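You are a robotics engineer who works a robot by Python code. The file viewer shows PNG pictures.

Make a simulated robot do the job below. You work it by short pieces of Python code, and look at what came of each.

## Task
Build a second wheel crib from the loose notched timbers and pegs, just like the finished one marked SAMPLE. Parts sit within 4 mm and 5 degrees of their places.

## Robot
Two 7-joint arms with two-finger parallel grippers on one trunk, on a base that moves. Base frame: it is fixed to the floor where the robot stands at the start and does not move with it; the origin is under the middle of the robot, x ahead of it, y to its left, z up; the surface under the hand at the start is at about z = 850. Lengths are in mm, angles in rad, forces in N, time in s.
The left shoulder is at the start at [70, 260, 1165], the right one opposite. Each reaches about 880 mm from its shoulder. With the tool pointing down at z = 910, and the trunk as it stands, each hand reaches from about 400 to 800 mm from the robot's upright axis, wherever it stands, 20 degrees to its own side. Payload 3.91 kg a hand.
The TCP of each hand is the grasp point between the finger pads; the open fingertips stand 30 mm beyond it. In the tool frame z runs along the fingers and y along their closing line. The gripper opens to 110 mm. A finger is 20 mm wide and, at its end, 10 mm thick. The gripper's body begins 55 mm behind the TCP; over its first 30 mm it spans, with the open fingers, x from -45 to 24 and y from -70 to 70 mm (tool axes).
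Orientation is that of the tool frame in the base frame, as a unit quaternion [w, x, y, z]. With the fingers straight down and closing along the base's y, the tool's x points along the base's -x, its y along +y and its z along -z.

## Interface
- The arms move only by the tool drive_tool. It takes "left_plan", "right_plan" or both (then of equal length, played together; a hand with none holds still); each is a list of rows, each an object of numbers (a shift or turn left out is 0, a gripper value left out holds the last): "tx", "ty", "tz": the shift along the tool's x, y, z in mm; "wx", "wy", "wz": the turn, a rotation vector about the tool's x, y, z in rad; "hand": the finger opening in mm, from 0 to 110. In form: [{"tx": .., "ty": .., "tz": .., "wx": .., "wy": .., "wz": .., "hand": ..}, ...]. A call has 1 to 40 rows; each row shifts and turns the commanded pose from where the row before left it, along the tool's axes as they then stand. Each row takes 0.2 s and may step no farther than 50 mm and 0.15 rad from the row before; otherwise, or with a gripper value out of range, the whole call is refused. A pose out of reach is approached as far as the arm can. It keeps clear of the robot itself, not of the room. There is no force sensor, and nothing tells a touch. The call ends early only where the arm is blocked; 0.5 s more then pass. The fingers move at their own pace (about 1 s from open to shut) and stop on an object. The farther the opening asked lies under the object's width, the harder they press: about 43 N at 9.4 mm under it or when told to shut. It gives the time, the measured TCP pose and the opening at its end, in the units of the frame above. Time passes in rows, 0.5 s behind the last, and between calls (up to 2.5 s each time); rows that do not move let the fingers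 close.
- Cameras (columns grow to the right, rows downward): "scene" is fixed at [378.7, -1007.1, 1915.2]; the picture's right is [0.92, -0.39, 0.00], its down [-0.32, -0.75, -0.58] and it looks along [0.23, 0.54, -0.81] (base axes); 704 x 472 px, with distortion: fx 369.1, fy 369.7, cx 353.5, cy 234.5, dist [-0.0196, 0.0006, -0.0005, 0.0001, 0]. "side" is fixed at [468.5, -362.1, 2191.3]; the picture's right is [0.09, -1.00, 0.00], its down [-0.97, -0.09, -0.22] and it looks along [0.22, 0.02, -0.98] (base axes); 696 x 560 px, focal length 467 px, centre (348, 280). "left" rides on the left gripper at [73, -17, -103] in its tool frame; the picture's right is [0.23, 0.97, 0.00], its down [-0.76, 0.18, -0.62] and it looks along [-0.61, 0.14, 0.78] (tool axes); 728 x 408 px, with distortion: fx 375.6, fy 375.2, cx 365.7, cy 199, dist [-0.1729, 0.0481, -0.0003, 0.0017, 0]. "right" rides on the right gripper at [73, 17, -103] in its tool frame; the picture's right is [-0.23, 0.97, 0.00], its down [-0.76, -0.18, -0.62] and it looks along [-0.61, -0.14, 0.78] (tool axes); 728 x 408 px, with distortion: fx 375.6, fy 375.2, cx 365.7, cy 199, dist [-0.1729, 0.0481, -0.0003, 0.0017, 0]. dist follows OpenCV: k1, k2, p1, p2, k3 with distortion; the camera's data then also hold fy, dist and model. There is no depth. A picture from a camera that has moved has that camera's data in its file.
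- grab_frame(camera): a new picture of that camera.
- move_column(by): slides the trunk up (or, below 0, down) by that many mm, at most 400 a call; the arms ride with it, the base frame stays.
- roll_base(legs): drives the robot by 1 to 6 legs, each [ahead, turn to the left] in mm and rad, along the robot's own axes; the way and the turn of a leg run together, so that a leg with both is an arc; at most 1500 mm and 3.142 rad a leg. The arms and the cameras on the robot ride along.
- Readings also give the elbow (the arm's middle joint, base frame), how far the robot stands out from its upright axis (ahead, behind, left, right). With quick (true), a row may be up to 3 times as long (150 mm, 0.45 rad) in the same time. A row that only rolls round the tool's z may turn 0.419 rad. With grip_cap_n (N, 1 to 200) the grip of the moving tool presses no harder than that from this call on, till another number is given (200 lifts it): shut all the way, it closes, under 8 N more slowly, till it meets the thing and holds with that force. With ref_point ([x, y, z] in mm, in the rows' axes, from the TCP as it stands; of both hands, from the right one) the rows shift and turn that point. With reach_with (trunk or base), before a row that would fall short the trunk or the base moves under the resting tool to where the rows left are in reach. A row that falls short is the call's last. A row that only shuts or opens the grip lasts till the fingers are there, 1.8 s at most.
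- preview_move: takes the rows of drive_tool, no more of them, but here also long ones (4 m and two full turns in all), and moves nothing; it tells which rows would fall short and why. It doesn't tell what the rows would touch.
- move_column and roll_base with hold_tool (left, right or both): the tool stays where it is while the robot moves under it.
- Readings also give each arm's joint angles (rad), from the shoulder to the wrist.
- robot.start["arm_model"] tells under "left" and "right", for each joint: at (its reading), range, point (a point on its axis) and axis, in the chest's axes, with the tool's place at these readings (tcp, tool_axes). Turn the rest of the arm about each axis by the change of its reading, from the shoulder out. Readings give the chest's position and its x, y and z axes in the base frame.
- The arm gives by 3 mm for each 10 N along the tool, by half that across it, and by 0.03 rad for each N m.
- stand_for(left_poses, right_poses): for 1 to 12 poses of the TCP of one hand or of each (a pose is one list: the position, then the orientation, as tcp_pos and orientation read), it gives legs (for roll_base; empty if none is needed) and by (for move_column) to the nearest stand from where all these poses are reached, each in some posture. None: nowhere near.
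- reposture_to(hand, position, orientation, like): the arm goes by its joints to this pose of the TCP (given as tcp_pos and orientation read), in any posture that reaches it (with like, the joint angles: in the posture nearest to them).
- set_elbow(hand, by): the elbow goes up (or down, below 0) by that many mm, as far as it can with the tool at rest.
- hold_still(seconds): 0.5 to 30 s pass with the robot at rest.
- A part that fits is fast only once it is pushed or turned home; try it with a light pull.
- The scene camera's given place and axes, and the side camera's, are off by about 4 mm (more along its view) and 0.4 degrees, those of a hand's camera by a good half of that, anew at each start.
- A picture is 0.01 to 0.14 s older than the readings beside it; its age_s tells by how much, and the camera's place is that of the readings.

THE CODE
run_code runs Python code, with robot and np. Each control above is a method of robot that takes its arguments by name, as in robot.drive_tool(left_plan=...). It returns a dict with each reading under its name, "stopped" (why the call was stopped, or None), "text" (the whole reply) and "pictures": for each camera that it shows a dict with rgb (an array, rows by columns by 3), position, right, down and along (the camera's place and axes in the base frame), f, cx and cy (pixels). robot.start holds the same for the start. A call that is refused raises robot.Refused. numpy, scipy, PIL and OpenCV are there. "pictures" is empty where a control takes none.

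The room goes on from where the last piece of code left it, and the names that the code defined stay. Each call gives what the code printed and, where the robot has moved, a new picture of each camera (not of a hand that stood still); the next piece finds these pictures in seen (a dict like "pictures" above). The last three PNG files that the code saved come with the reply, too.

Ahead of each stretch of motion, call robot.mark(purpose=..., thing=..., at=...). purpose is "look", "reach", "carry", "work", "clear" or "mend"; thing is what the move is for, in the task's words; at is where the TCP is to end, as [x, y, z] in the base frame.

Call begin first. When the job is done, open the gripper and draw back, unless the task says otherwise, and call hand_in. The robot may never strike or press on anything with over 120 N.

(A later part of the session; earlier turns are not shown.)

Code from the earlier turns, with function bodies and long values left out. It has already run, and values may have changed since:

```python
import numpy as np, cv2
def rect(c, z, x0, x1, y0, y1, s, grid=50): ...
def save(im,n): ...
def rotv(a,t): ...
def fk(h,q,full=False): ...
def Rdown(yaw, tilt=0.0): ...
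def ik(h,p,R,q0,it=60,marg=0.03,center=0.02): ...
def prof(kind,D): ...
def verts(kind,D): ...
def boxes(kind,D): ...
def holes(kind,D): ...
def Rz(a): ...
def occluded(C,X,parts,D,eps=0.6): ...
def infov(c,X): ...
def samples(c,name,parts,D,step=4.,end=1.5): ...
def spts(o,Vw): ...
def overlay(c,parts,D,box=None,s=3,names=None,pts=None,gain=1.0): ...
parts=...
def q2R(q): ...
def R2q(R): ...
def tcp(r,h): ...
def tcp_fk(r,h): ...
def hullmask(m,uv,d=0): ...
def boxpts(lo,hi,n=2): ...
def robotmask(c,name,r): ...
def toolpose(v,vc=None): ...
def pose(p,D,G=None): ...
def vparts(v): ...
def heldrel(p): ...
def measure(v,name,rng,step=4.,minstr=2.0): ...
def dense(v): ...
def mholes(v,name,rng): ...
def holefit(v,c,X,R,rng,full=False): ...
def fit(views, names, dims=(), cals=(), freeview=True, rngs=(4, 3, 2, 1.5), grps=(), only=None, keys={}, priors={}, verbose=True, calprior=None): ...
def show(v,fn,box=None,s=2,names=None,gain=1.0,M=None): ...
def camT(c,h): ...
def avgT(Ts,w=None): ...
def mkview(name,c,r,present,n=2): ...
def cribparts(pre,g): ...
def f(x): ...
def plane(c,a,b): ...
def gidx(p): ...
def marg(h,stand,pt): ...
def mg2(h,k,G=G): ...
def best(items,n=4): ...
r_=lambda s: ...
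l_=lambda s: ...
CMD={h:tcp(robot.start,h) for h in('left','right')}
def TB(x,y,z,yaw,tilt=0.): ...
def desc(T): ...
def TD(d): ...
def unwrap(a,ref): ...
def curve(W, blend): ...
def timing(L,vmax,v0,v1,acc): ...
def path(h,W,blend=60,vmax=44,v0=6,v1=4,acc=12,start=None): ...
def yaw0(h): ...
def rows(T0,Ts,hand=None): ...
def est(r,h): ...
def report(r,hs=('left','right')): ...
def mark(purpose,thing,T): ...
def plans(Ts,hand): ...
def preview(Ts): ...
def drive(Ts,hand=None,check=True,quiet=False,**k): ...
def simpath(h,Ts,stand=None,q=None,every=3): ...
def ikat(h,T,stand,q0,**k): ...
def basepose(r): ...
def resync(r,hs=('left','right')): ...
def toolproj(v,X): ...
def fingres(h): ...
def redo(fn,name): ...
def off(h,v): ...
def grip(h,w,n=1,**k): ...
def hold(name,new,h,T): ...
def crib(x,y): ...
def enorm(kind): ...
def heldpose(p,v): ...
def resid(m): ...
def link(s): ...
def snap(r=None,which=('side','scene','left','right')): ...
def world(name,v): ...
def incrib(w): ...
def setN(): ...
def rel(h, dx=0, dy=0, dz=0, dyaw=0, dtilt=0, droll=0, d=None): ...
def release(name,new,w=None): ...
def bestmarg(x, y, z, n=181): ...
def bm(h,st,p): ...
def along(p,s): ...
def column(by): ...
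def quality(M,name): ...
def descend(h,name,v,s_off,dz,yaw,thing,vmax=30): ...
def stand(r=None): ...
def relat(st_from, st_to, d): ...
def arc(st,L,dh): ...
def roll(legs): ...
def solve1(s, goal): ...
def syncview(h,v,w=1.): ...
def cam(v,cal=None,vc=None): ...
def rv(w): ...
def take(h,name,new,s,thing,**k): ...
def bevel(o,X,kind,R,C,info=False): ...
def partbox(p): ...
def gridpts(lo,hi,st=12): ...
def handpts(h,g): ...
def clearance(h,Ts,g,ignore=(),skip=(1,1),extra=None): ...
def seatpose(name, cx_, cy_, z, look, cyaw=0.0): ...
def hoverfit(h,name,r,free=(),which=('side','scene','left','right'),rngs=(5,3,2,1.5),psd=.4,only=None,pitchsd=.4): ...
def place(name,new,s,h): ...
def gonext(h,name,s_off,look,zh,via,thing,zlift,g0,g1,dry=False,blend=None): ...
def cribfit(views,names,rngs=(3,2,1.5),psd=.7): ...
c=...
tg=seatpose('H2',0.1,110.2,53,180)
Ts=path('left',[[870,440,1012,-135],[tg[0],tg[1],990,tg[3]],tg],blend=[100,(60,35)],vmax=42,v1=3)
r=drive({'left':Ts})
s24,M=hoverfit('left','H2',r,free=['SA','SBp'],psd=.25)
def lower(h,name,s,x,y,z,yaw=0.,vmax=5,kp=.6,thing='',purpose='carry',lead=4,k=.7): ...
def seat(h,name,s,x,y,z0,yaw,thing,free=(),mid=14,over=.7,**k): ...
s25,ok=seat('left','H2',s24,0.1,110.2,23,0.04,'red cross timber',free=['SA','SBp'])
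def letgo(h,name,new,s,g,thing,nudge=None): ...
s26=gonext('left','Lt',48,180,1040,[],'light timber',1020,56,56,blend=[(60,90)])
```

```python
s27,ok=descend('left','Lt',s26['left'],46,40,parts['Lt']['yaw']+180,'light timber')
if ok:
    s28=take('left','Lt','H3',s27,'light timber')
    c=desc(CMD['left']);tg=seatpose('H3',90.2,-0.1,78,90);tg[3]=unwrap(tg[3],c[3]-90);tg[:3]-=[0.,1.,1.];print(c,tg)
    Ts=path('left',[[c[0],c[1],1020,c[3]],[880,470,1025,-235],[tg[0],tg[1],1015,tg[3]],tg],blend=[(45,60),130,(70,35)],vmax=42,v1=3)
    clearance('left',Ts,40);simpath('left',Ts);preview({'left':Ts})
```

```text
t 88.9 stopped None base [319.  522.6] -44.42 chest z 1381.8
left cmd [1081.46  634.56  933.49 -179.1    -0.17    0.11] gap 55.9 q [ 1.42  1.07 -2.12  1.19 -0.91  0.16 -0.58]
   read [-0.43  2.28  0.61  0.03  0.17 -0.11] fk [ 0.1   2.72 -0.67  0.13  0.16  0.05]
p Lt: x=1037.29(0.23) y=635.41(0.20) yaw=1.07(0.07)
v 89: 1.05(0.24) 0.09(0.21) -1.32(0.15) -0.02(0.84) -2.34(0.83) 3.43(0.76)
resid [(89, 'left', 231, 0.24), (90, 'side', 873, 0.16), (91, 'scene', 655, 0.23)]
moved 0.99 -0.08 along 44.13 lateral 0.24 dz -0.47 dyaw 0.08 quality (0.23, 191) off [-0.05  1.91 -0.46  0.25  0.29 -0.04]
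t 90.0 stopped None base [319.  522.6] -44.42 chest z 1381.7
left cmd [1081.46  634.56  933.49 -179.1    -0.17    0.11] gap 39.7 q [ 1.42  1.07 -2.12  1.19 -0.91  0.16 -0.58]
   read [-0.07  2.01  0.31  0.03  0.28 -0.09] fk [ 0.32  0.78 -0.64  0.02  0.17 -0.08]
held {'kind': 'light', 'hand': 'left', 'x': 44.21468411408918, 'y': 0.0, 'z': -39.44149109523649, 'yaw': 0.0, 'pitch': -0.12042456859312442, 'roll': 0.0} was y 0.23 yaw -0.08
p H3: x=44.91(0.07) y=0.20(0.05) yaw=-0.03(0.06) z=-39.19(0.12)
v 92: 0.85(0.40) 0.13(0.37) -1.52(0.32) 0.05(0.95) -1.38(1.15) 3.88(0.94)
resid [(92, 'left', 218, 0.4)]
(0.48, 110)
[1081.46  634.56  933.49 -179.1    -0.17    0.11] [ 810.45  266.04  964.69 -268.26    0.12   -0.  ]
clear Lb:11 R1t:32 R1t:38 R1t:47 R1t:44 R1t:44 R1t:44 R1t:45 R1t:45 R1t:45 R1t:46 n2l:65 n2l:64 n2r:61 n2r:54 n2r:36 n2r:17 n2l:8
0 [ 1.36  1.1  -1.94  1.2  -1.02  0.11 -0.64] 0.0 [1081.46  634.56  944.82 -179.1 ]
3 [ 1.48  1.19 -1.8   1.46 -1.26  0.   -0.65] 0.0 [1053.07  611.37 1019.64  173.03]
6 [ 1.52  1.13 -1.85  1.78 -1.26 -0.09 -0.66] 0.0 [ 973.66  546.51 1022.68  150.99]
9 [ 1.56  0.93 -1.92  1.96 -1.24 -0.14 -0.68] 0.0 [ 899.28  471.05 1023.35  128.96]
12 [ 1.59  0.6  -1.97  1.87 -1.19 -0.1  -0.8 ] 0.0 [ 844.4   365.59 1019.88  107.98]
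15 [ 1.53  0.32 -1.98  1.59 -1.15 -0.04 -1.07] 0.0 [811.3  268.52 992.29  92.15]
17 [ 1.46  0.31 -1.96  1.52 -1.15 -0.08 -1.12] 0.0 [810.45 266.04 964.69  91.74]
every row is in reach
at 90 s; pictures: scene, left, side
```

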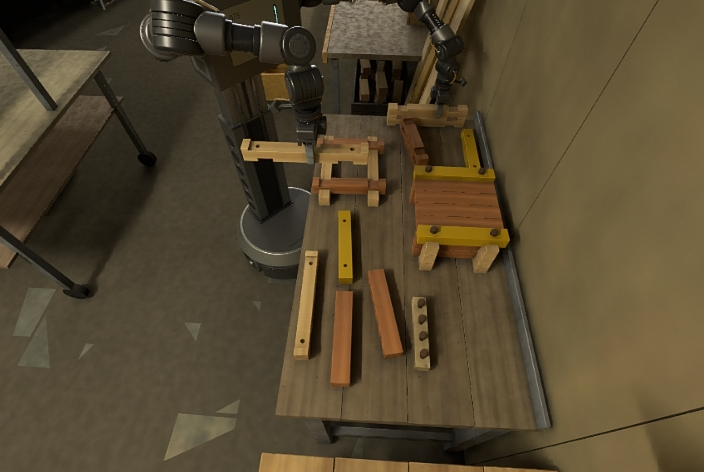

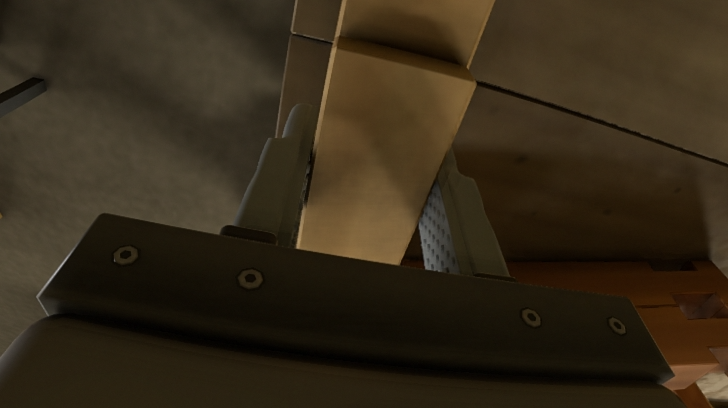

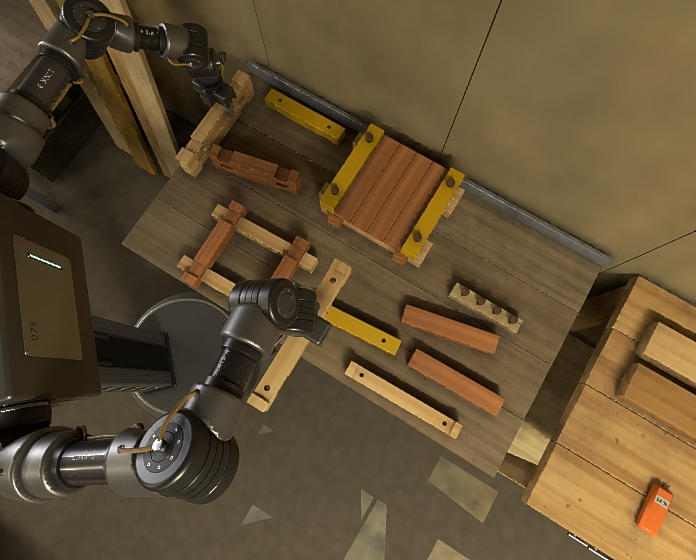

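```python
mark('carry','light timber',Ts[-1])
r=drive({'left':Ts})
s29,M=hoverfit('left','H3',r,free=['n2r','n2l'],psd=.25)
show(s29['left'],'a.png',(0,0,728,340));show(s29['left'],'b.png',(270,0,570,130),5,gain=1.4);show(s29['right'],'c.png',(440,0,728,160),5)
```

```text
t 94.1 stopped None base [319.  522.6] -44.42 chest z 1378.9
left cmd [810.45 266.04 964.69  91.74   0.12  -0.  ] gap 39.7 q [ 1.53  0.29 -2.09  1.55 -1.04 -0.02 -1.07]
   read [-0.29  1.38 -0.09  0.17 -0.09 -0.16] fk [-1.25  0.84  0.07  0.2   0.09 -0.27]
p H3: x=44.48(0.06) y=0.22(0.04) z=-39.11(0.13) yaw=-0.04(0.04) pitch=-0.32(0.09)
p n2r: dx=0.51(0.17) dy=0.30(0.12) yaw=0.01(0.05)
p n2l: dx=0.19(0.17) dy=-0.28(0.16) yaw=-0.07(0.06)
v 95: 0.53(0.14) 0.06(0.09) -0.75(0.08) -1.31(0.83) -0.21(0.49) 0.60(0.46)
v 96: -0.15(0.16) 0.74(0.16) 0.16(0.13) -0.23(0.37) -0.05(0.41) -0.18(0.23)
resid [(93, 'side', 760, 0.16), (94, 'scene', 611, 0.22), (95, 'left', 435, 0.23), (96, 'right', 781, 0.21)]
held in crib [89.19 -0.21 76.96  0.22 -0.12  0.1 ] (0.2, 242) off [-0.76  1.22 -0.22  0.23  0.08 -0.1 ]
   n2r [   0.51 -109.7     0.01] (0.13, 181)
   n2l [  0.19 109.72  -0.07] (0.23, 90)
at 94 s; pictures: scene, left, side, a.png, b.png, c.png
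```

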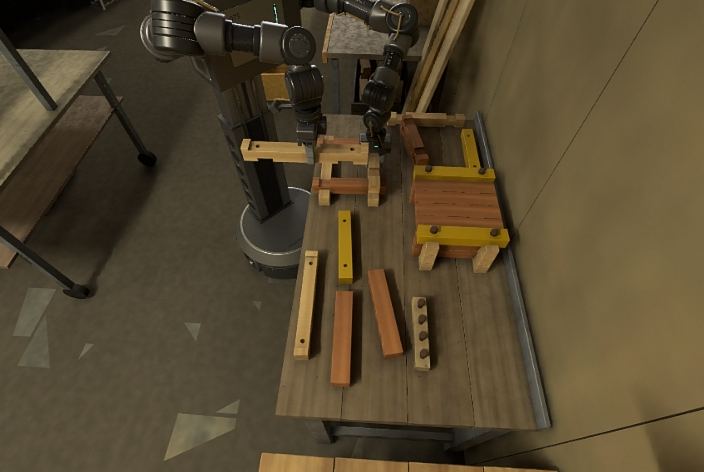

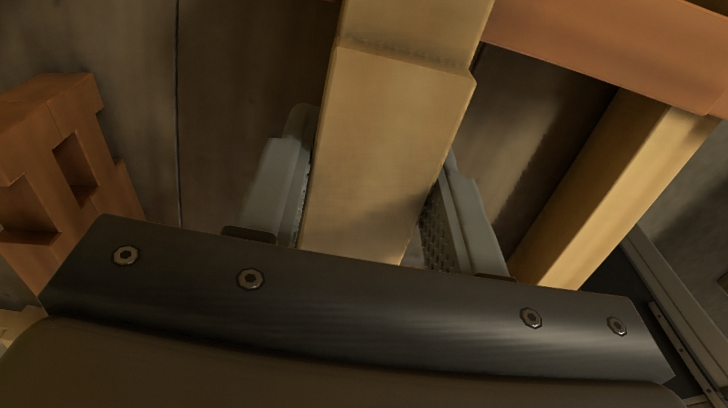

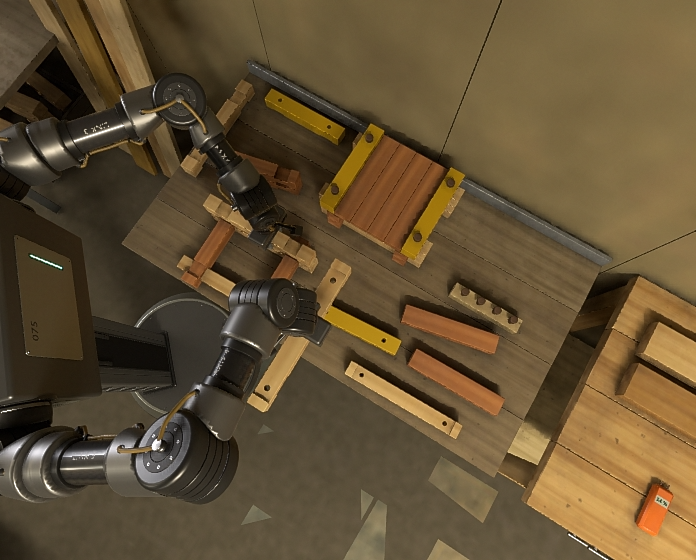

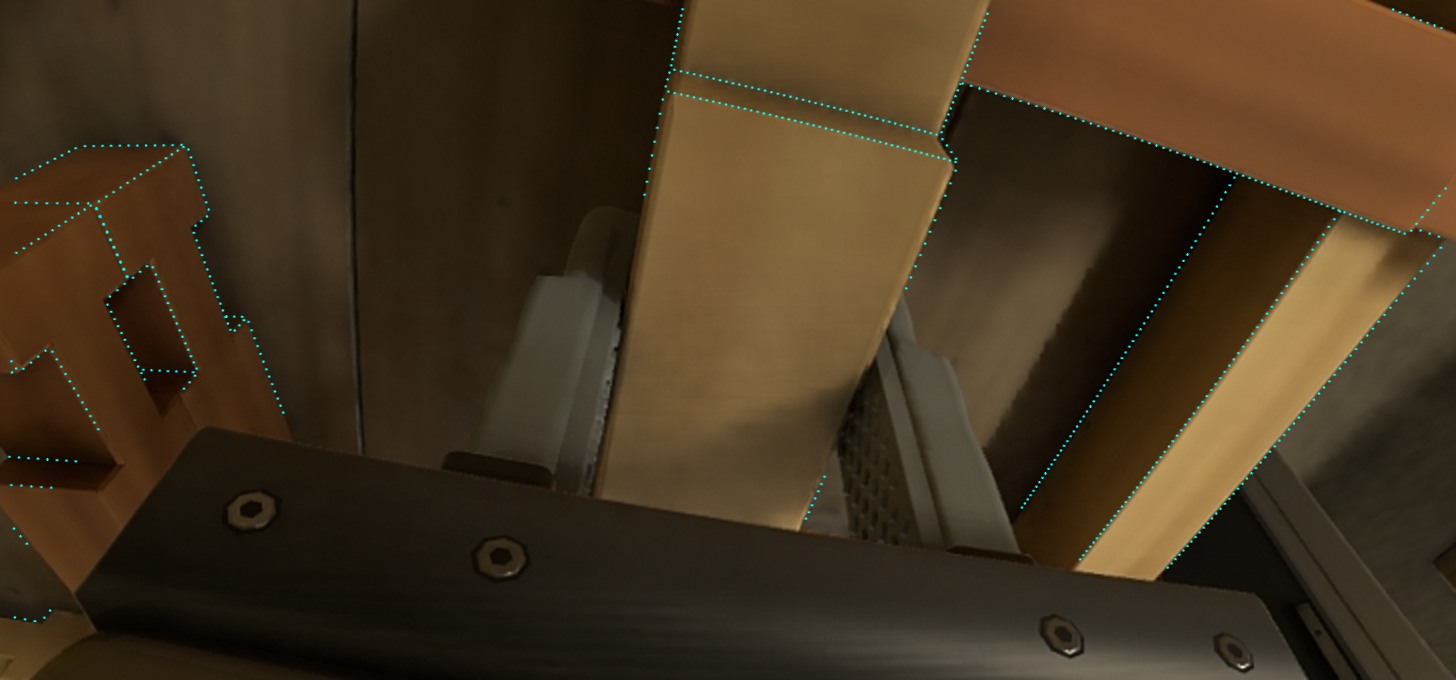

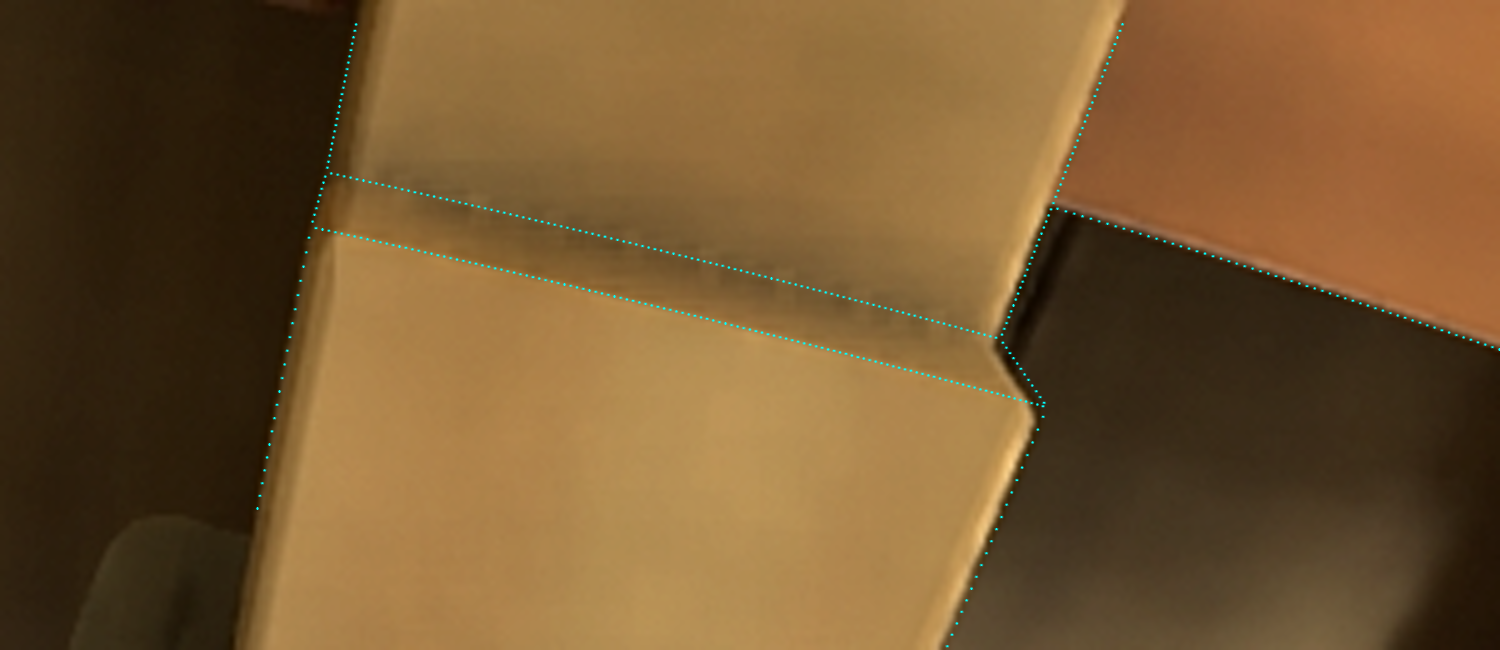

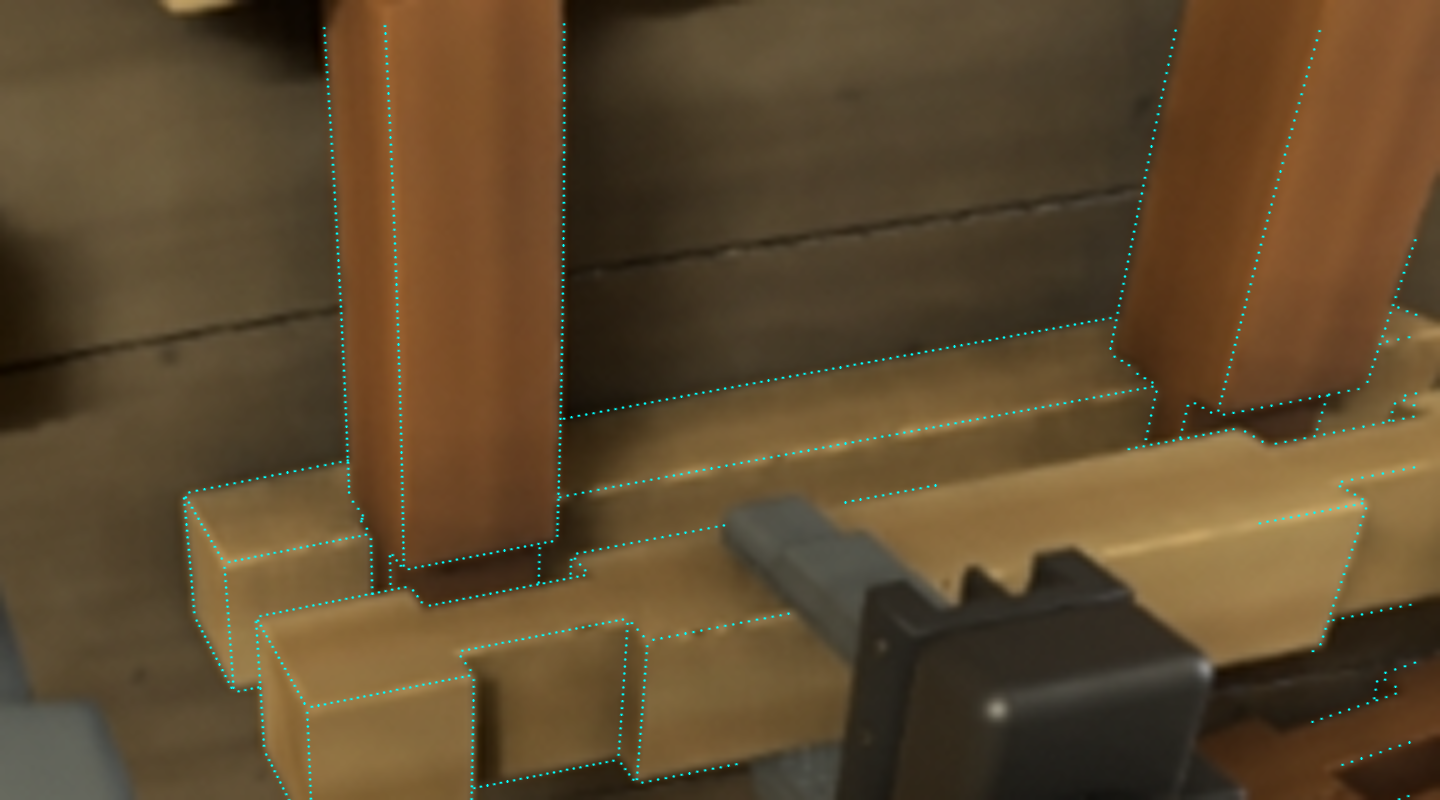

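```python
def target(a,b,side):
    # place for a timber laid across a and b (parts below), on the given side (+1/-1)
    wa,wb=incrib(world(a,None)),incrib(world(b,None))
    if abs(wa[1]-wb[1])>100:   # a,b are cross timbers
        P=[np.array([w[0]+side*90,w[1]+side*90*np.radians(w[3])]) for w in (wa,wb)];P.sort(key=lambda p:p[1]);d=P[1]-P[0];yaw=-np.degrees(d[0]/d[1])
    else:
        P=[np.array([w[0]-side*110*np.radians(w[3]),w[1]+side*110]) for w in (wa,wb)];P.sort(key=lambda p:p[0]);d=P[1]-P[0];yaw=np.degrees(d[1]/d[0])
    m=(P[0]+P[1])/2;print('target',m,round(yaw,2),'span',round(np.linalg.norm(d),2));return m[0],m[1],yaw
x,y,yaw=target('n2r','n2l',1)
s30,ok=seat('left','H3',s29,x,y,46,yaw,'light timber',free=['n2r','n2l'])
show(s30['left'],'a.png',(0,0,728,340));show(s30['right'],'b.png',(440,0,728,160),5)
```

```text
target [90.35 -0.04] 0.08 span 219.3
t 95.3 stopped None base [319.  522.6] -44.42 chest z 1378.9
left cmd [811.26 266.18 947.73  91.61   0.19  -0.  ] gap 39.7 q [ 1.5   0.28 -2.1   1.51 -1.02 -0.04 -1.1 ]
   read [-0.66  0.34  1.47 -0.26  0.1  -0.19] fk [-0.97 -0.37  1.15 -0.25  0.14 -0.22]
p H3: x=44.49(0.06) y=0.24(0.04) z=-39.12(0.13) yaw=-0.01(0.04) pitch=-0.26(0.08)
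p n2r: dx=0.55(0.14) dy=0.30(0.10) yaw=-0.00(0.03)
p n2l: dx=0.22(0.13) dy=-0.27(0.12) yaw=-0.06(0.04)
v 99: -0.45(0.14) -0.35(0.08) -0.26(0.09) -0.40(0.90) -0.86(0.49) 1.32(0.44)
v 100: -0.30(0.17) 0.58(0.16) 0.06(0.13) -0.02(0.38) -0.19(0.43) -0.01(0.23)
resid [(97, 'side', 761, 0.16), (98, 'scene', 618, 0.22), (99, 'left', 402, 0.24), (100, 'right', 752, 0.22)]
held in crib [90.11 -1.67 60.89 -0.23  0.05  0.1 ] (0.21, 229) off [-0.94 -0.27  0.81 -0.12  0.12 -0.1 ]
   n2r [   0.55 -109.7    -0.  ] (0.16, 184)
   n2l [  0.22 109.73  -0.06] (0.22, 88)
NOT FREE
at 95 s; pictures: scene, left, side, a.png, b.png
```

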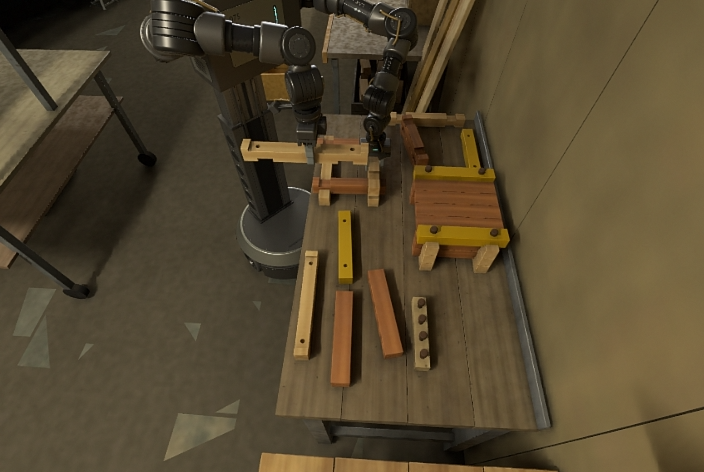

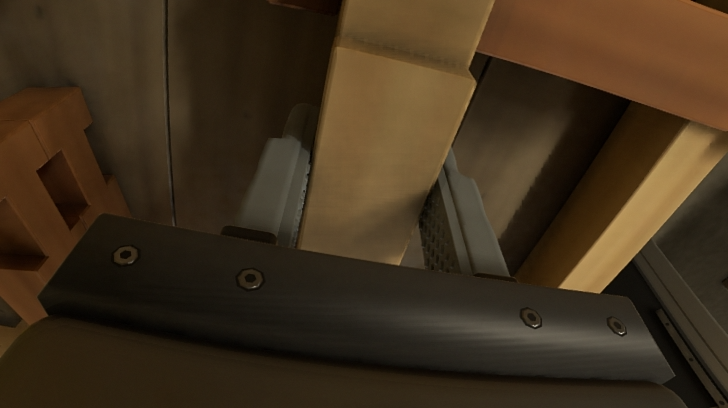

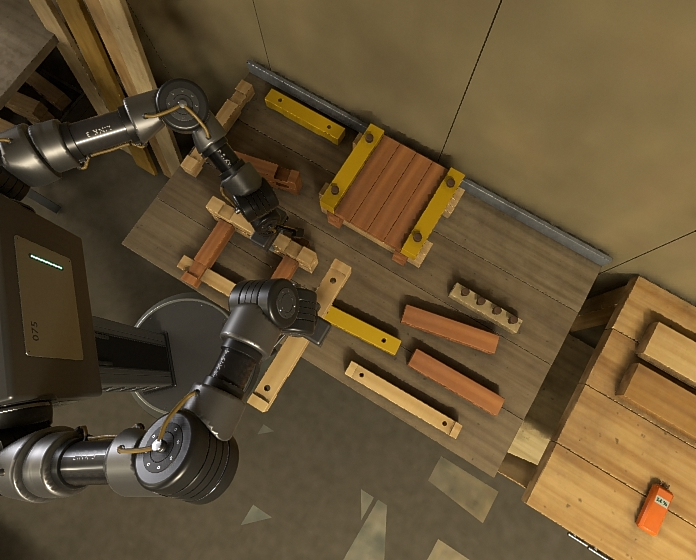

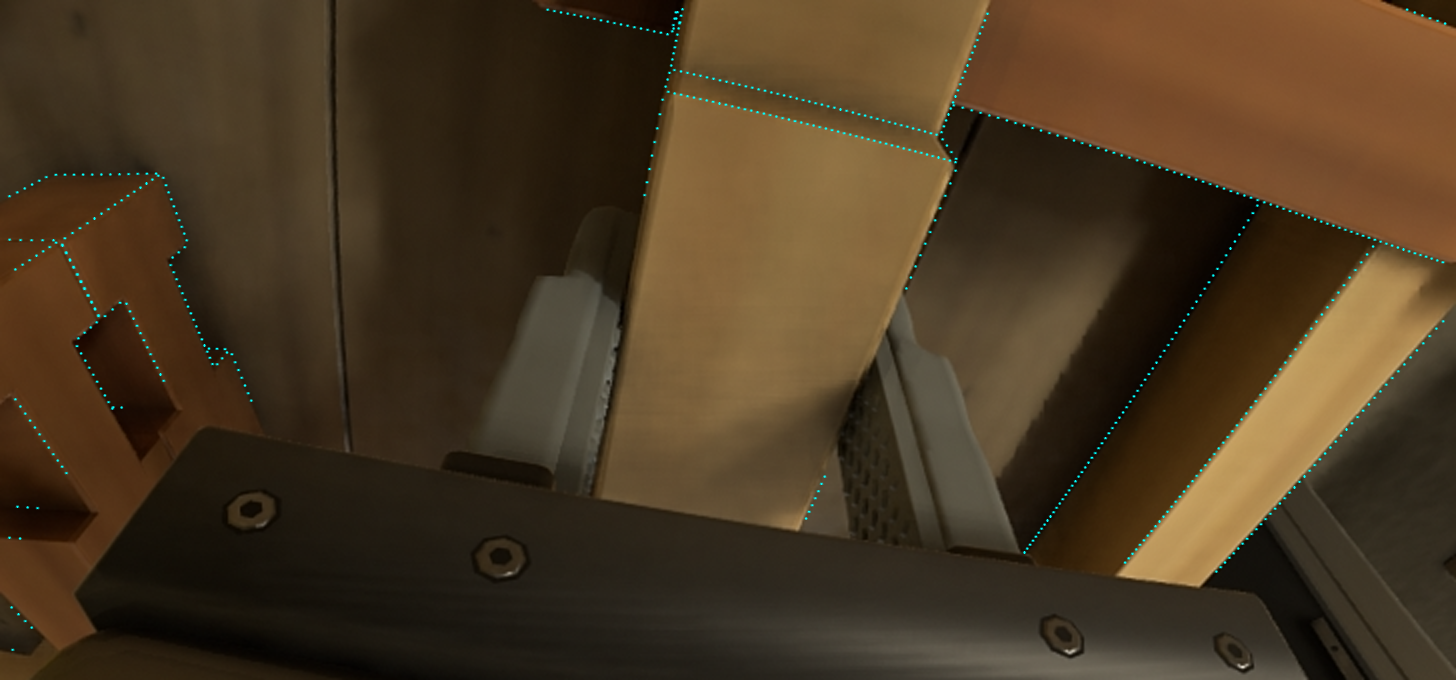

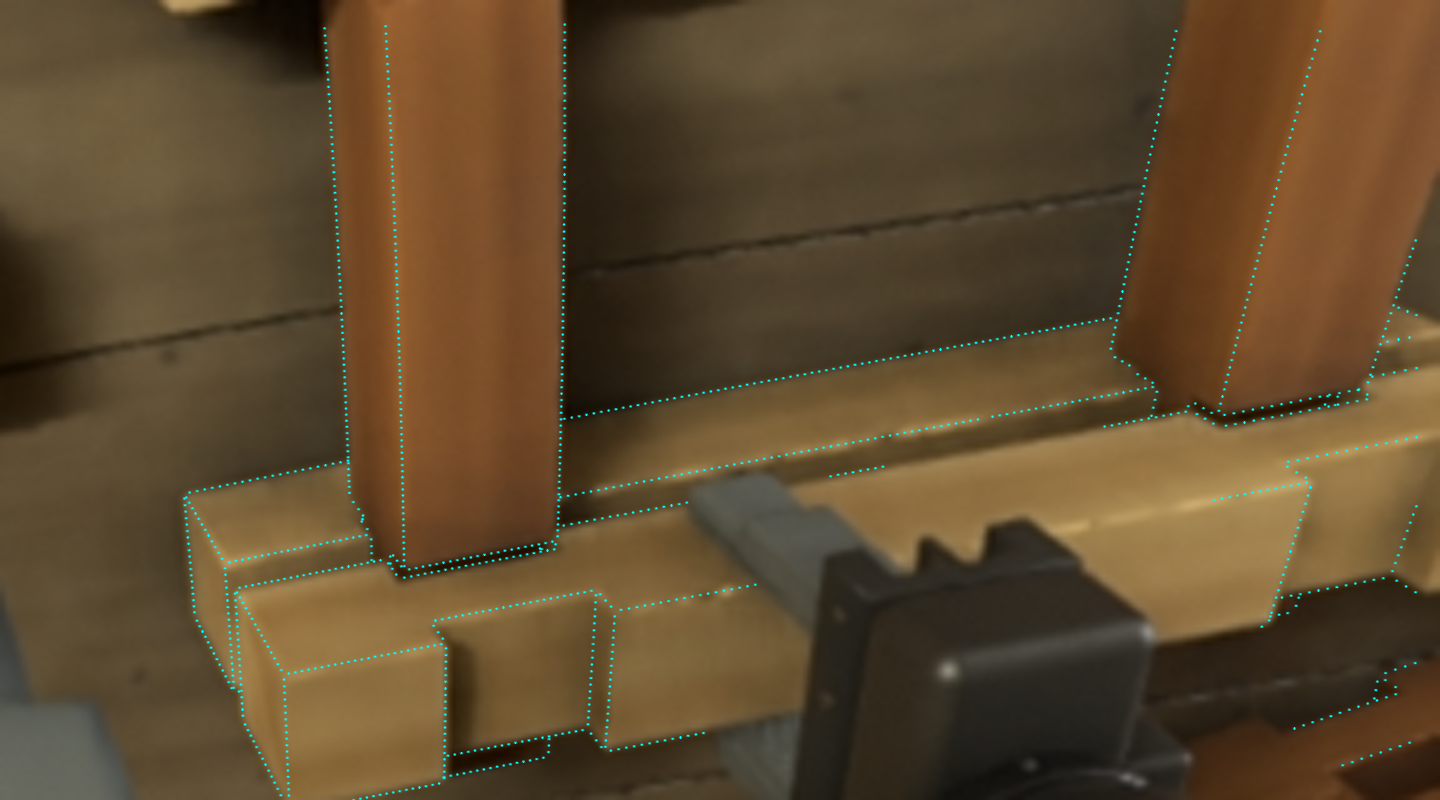

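```python
def finish(h,name,s,x,y,z0,yaw,thing,free=(),over=.7,k=.7,**kw):
    r=lower(h,name,s,x,y,z0-over,yaw,vmax=4,lead=1.0,thing=thing,k=k,kp=.3)
    s,M=hoverfit(h,name,r,free=free,psd=.25,rngs=(3,2,1.5),**kw);w=incrib(world(name,s[h]))
    ok=abs(w[2]-z0)<1.0 and abs(w[4])<.7;print('seated',ok);return s,ok
s31,ok=finish('left','H3',s30,x,y,46,yaw,'light timber',free=['n2r','n2l'])
show(s31['left'],'a.png',(0,0,728,340));show(s31['right'],'b.png',(440,0,728,160),5)
```

```text
t 96.8 stopped None base [319.  522.6] -44.42 chest z 1379.5
left cmd [811.39 267.46 932.15  91.92   0.18  -0.  ] gap 39.9 q [ 1.48  0.27 -2.11  1.49 -0.99 -0.06 -1.11]
   read [-0.06  0.31  1.25 -0.    0.49 -0.02] fk [-1.04  1.09  2.41 -0.14  0.49  0.08]
p H3: x=44.38(0.06) y=0.23(0.04) z=-39.15(0.13) yaw=-0.05(0.04) pitch=-0.75(0.08)
p n2r: dx=0.73(0.19) dy=0.15(0.12) yaw=0.00(0.04)
p n2l: dx=0.32(0.17) dy=-0.06(0.17) yaw=-0.02(0.06)
v 103: -0.17(0.15) 0.27(0.09) 0.37(0.09) 1.08(1.00) -2.05(0.57) 0.89(0.55)
v 104: 0.01(0.17) -0.26(0.17) -1.10(0.14) -1.08(0.39) -0.95(0.43) 0.63(0.22)
resid [(101, 'side', 770, 0.15), (102, 'scene', 612, 0.22), (103, 'left', 360, 0.19), (104, 'right', 711, 0.21)]
held in crib [90.31  0.76 45.84  0.18 -0.17 -0.11] (0.17, 214) off [-0.77  0.85  1.21  0.01  0.41  0.11]
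   n2r [   0.73 -109.85    0.  ] (0.13, 184)
   n2l [  0.32 109.94  -0.02] (0.27, 91)
seated True
at 97 s; pictures: scene, left, side, a.png, b.png
```

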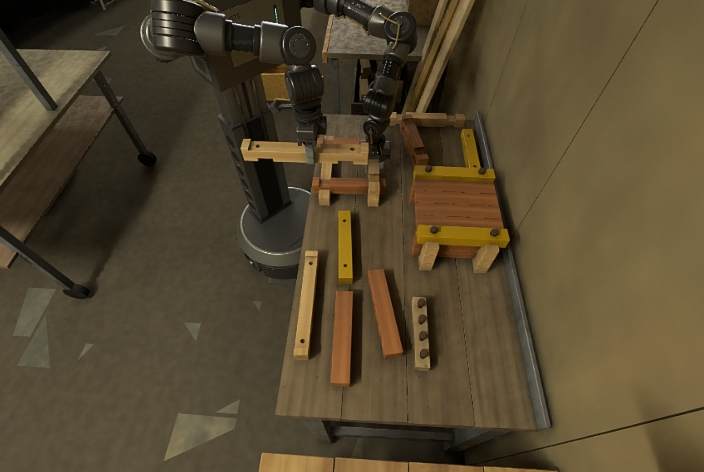

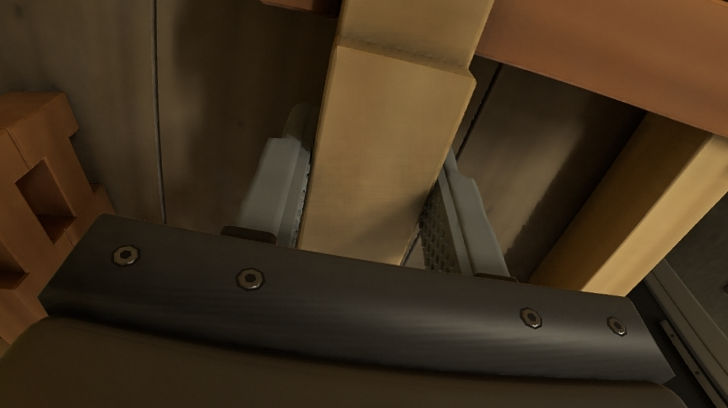

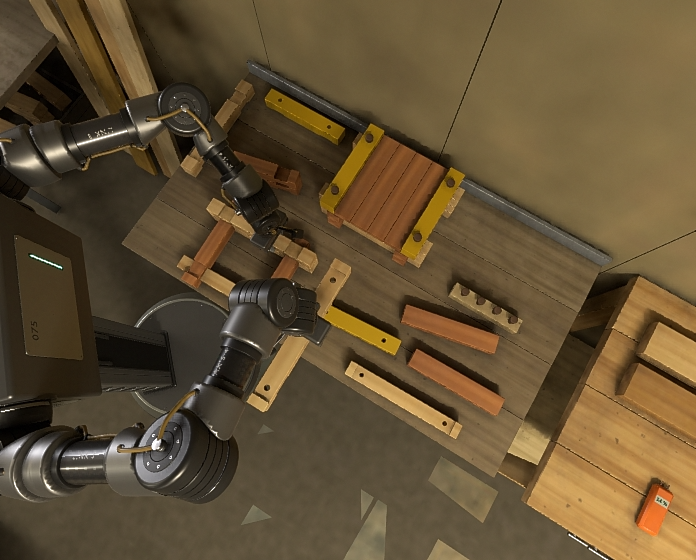

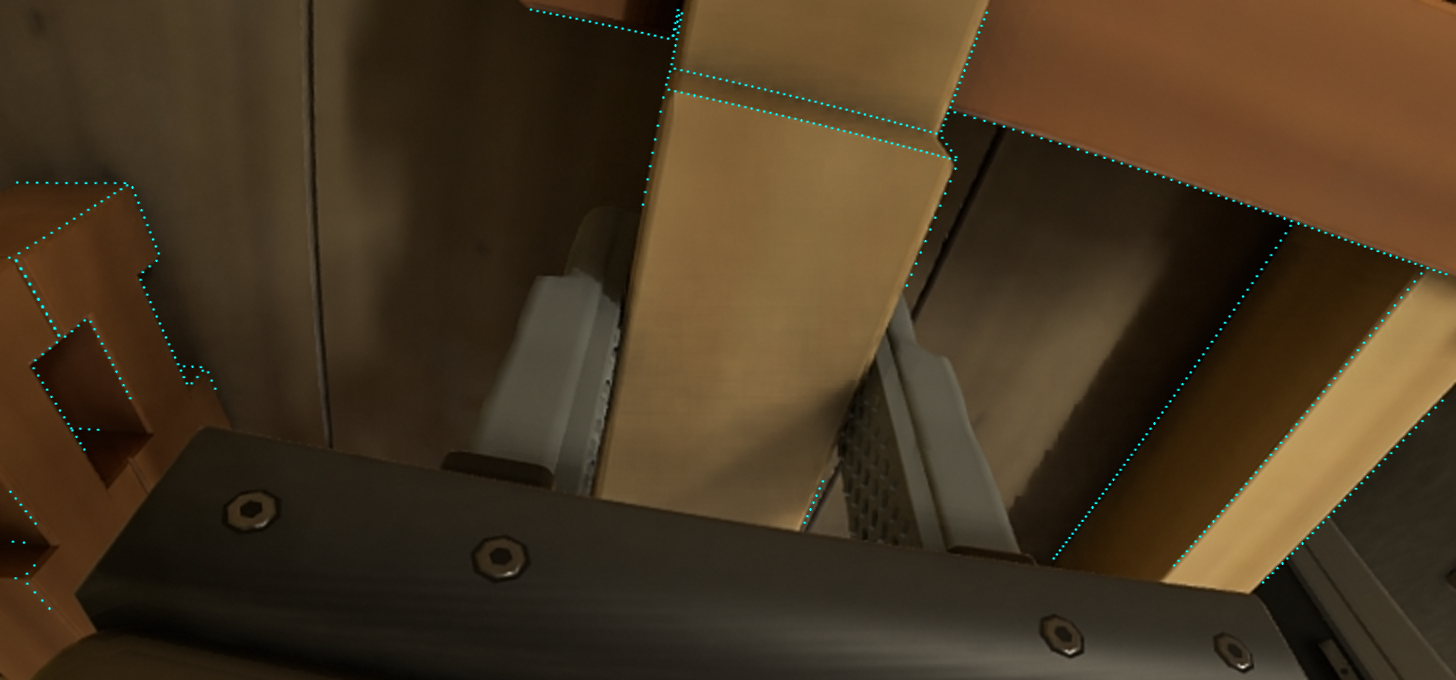

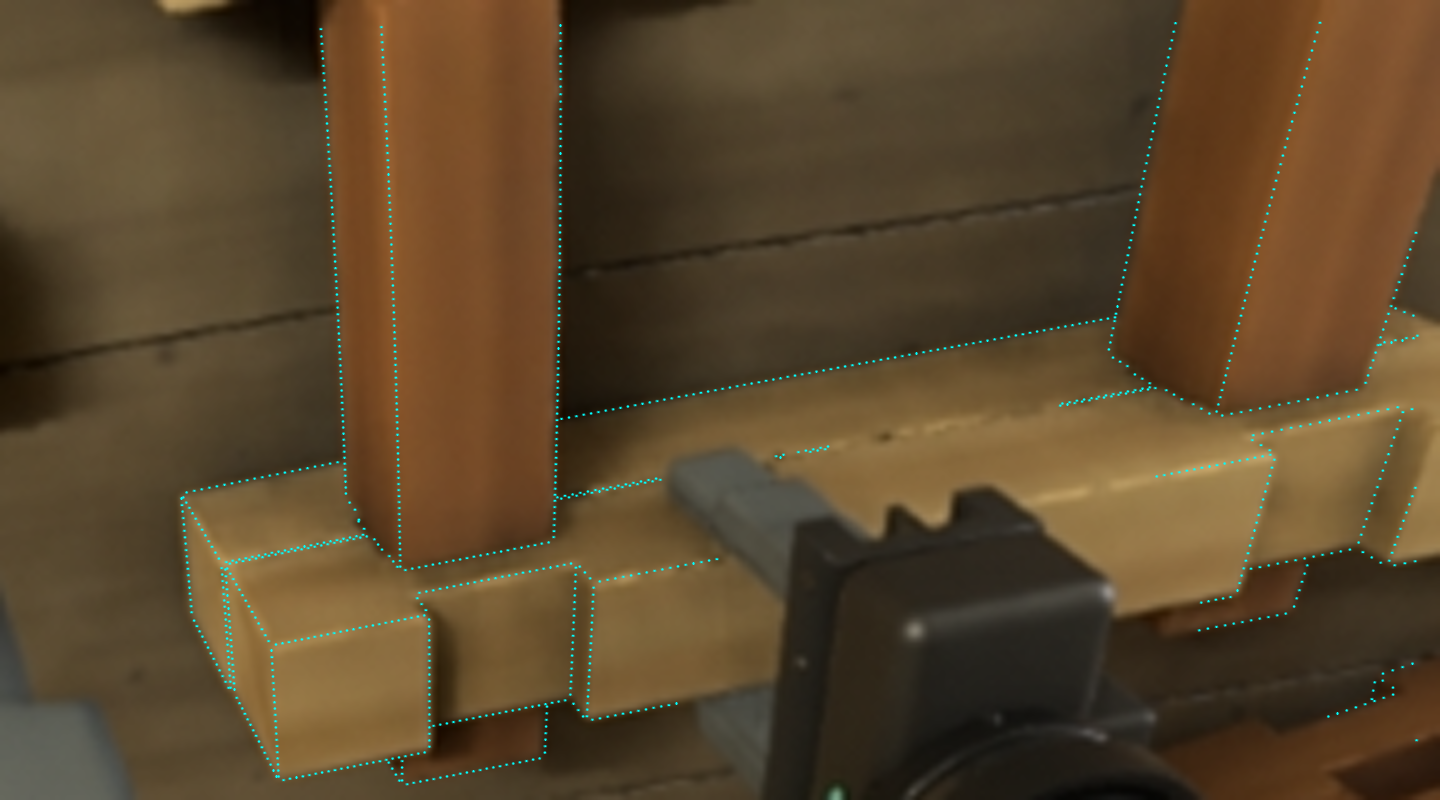

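```python
letgo('left','H3','n3f',s31,56,'light timber',nudge=(0,-.5,.5));parts['n3f']['dy']-=.3
s32=gonext('left','Lb',46,180,1000,[[890,470,1030,128]],'light timber',1020,56,56,blend=[(45,60),130])
M=cribfit(list(s32.values()),['n2r','n2l','n3f'])
s33,ok=descend('left','Lb',s32['left'],46,40,parts['Lb']['yaw']+180,'light timber')
if ok:
    s34=take('left','Lb','H4',s33,'light timber')
    x,y,yaw=target('n2r','n2l',-1)
    c=desc(CMD['left']);tg=seatpose('H4',x,y,77,90,yaw);tg[3]=unwrap(tg[3],c[3]-90);tg[:3]-=[-0.3,.9,.8];print(c,tg)
    Ts=path('left',[[c[0],c[1],1020,c[3]],[820,450,1025,-235],[tg[0],tg[1],1015,tg[3]],tg],blend=[(45,60),130,(70,35)],vmax=42,v1=3)
    clearance('left',Ts,40);simpath('left',Ts);preview({'left':Ts})
```

```text
t 97.7 stopped None base [319.  522.6] -44.42 chest z 1379.9
left cmd [811.41 266.96 932.65  91.92   0.18  -0.  ] gap 55.6 q [ 1.48  0.28 -2.11  1.5  -0.99 -0.06 -1.11]
   read [-1.44  2.47  1.25 -0.    0.46  0.14] fk [ 1.38  1.22  2.43 -0.02  0.42  0.07]
clear n3f:7 n3f:7 n3f:31 n3f:51 n3f:54 n3f:56 n3f:59 R1t:57 R1t:54 R1t:51 R1t:46 R1t:46 R1t:67 Lb:79 Lb:77 Lb:76
t 101.5 stopped None base [319.  522.6] -44.42 chest z 1378.5
left cmd [1082.1   636.19 1000.   -179.12    0.      0.  ] gap 55.6 q [ 1.63  1.15 -2.13  1.31 -1.07  0.15 -0.59]
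   read [ 1.4   1.53 -0.8  -0.06 -0.04 -0.36] fk [ 1.25  1.14  1.13 -0.13 -0.02 -0.36]
p Lb: x=1035.93(0.19) y=635.72(0.12) yaw=1.02(0.06)
v 107: 1.50(0.17) 0.47(0.17) 0.04(0.17) -1.29(0.65) -0.15(0.65) 1.33(0.64)
resid [(107, 'left', 438, 0.27), (105, 'side', 758, 0.16), (106, 'scene', 565, 0.23)]
off [ 1.87  2.24 -0.68 -0.   -0.   -0.4 ] (0.19, 280)
   n2r [   1.25 -109.99   23.      0.02] (0.2, 131)
   n2l [  0.44 110.06  23.     0.19] (0.2, 107)
   n3f [90.32  0.66 46.    0.21] (0.25, 208)
t 103.3 stopped None base [319.  522.6] -44.42 chest z 1378.5
left cmd [1080.    634.33  889.15 -178.97   -0.      0.28] gap 55.6 q [ 1.33  1.01 -2.16  1.1  -0.8   0.21 -0.57]
   read [ 1.42  0.37  1.55 -0.21 -0.16 -0.08] fk [ 1.82  1.19  1.23 -0.2  -0.07 -0.14]
p Lb: x=1036.13(0.23) y=635.46(0.20) yaw=1.09(0.07)
v 109: 0.99(0.25) 0.32(0.21) -0.26(0.15) 0.12(1.02) -0.96(0.95) 1.83(0.85)
resid [(109, 'left', 170, 0.15), (110, 'side', 876, 0.16), (111, 'scene', 644, 0.22)]
moved 0.2 -0.26 along 44.95 lateral -1.01 dz 1.6 dyaw -0.24 quality (0.13, 192) off [ 1.09  0.98  0.95 -0.18 -0.07 -0.05]
t 104.4 stopped None base [319.  522.6] -44.42 chest z 1378.5
left cmd [1080.    634.33  889.15 -178.97   -0.      0.28] gap 40.0 q [ 1.33  1.01 -2.15  1.1  -0.8   0.2  -0.56]
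   read [ 1.59  0.01  1.35 -0.1  -0.02 -0.17] fk [ 2.01  0.86  0.65 -0.1   0.03 -0.12]
held {'kind': 'light', 'hand': 'left', 'x': 44.9024844125791, 'y': 0.0, 'z': -41.65844589339479, 'yaw': 0.0, 'pitch': 0.06557351034607571, 'roll': 0.0} was y -0.66 yaw 0.24
p H4: x=45.15(0.07) y=0.27(0.05) yaw=-0.09(0.06) z=-41.35(0.13)
v 112: 1.68(0.49) 0.75(0.41) 0.03(0.34) 1.87(1.18) -0.21(1.21) -0.55(1.13)
resid [(112, 'left', 146, 0.26)]
(0.21, 109)
target [-89.16  -0.13] 0.21 span 219.77
[1080.    634.33  889.15 -178.97   -0.      0.28] [ 631.73  260.52  966.05 -267.99   -0.07    0.  ]
clear R1b:31 R1b:31 R1t:31 R1t:34 R1t:43 R1t:41 R1t:41 R1t:42 R1t:43 R1t:43 n3f:42 n3f:42 n3f:41 n3f:40 n3f:39 n3f:51 n2l:59 n2l:52 n2l:35 n2l:16 n2l:8
0 [ 1.27  1.05 -1.95  1.11 -0.92  0.13 -0.64] 0.1 [1080.    634.33  900.44 -178.97]
3 [ 1.39  1.18 -1.75  1.3  -1.22  0.02 -0.66] 0.0 [1076.56  631.89  995.74 -179.71]
6 [ 1.5   1.17 -1.82  1.76 -1.27 -0.08 -0.56] 0.0 [ 985.09  567.04 1021.83  160.58]
9 [ 1.56  0.99 -1.92  2.05 -1.26 -0.17 -0.46] 0.0 [ 886.95  496.49 1023.48  139.56]
12 [ 1.6   0.66 -2.    2.17 -1.22 -0.21 -0.36] 0.0 [ 793.65  419.67 1022.67  120.9 ]
15 [ 1.61  0.29 -2.02  2.09 -1.17 -0.18 -0.35] 0.0 [ 706.62  335.89 1018.98  105.13]
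18 [ 1.55  0.01 -2.01  1.86 -1.15 -0.14 -0.5 ] 0.0 [633.98 262.79 993.39  92.4 ]
20 [ 1.48  0.   -2.01  1.8  -1.16 -0.19 -0.56] 0.0 [631.73 260.52 966.05  92.01]
every row is in reach
at 104 s; pictures: scene, left, side
```

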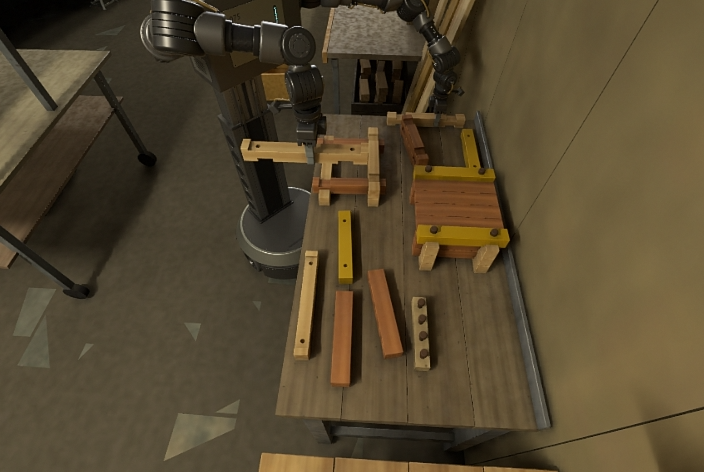

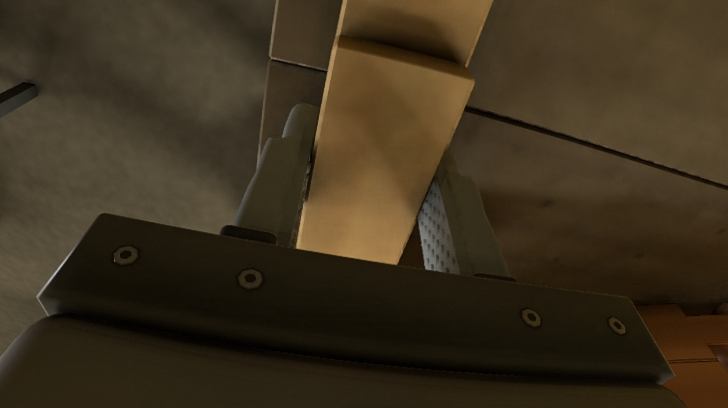

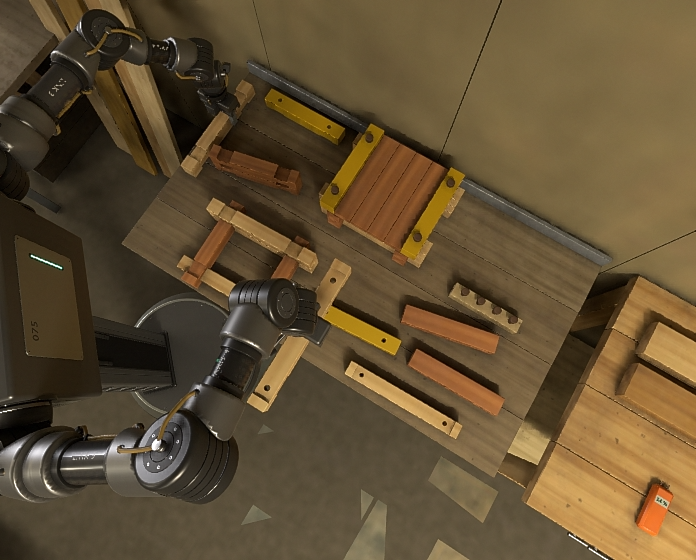

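```python
parts['n2r'].update(dx=.55,dy=.2,yaw=0.);parts['n2l'].update(dx=.25,dy=-.15,yaw=-.04)
x,y,yaw=target('n2r','n2l',-1)
tg=seatpose('H4',x,y,77,90,yaw);tg[3]=unwrap(tg[3],c[3]-90);tg[:3]-=[-0.3,.9,.8]
Ts=path('left',[[c[0],c[1],1020,c[3]],[820,450,1025,-235],[tg[0],tg[1],1015,tg[3]],tg],blend=[(45,60),130,(70,35)],vmax=42,v1=3)
mark('carry','light timber',Ts[-1])
r=drive({'left':Ts})
s35,M=hoverfit('left','H4',r,free=['n2r','n2l','n3f'],psd=.25)
show(s35['left'],'a.png',(0,0,728,340))
```

```text
target [-89.6    0.06] 0.08 span 219.71
t 109.1 stopped None base [319.  522.6] -44.42 chest z 1379.8
left cmd [631.17 260.69 966.05  91.88  -0.07   0.  ] gap 40.0 q [ 1.49  0.   -2.03  1.81 -1.14 -0.19 -0.55]
   read [-0.27  0.85 -0.45  0.14  0.29  0.13] fk [0.21 1.71 0.5  0.17 0.3  0.3 ]
p H4: x=44.67(0.06) y=0.27(0.04) z=-41.27(0.17) yaw=-0.09(0.04) pitch=-0.11(0.16)
p n2r: dx=0.52(0.17) dy=0.21(0.12) yaw=-0.03(0.05)
p n2l: dx=0.14(0.20) dy=-0.03(0.22) yaw=-0.01(0.06)
p n3f: dx=0.25(0.12) dy=0.76(0.13) yaw=90.22(0.05)
v 115: 0.76(0.14) 0.31(0.14) -0.26(0.22) 0.54(1.12) -1.79(0.85) 0.88(0.53)
v 116: 0.50(0.14) 0.54(0.16) -0.38(0.13) -0.57(0.38) 1.41(0.36) 1.26(0.22)
resid [(113, 'side', 771, 0.17), (114, 'scene', 591, 0.23), (115, 'left', 188, 0.18), (116, 'right', 829, 0.22)]
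held in crib [-89.66  -0.22  76.04   0.29   0.06  -0.23] (0.2, 133) off [-0.37  1.15 -0.2   0.22  0.23  0.23]
   n2r [   0.52 -109.79   -0.03] (0.19, 133)
   n2l [  0.14 109.97  -0.01] (0.26, 22)
   n3f [90.25  0.76  0.22] (0.24, 203)
at 109 s; pictures: scene, left, side, a.png
```

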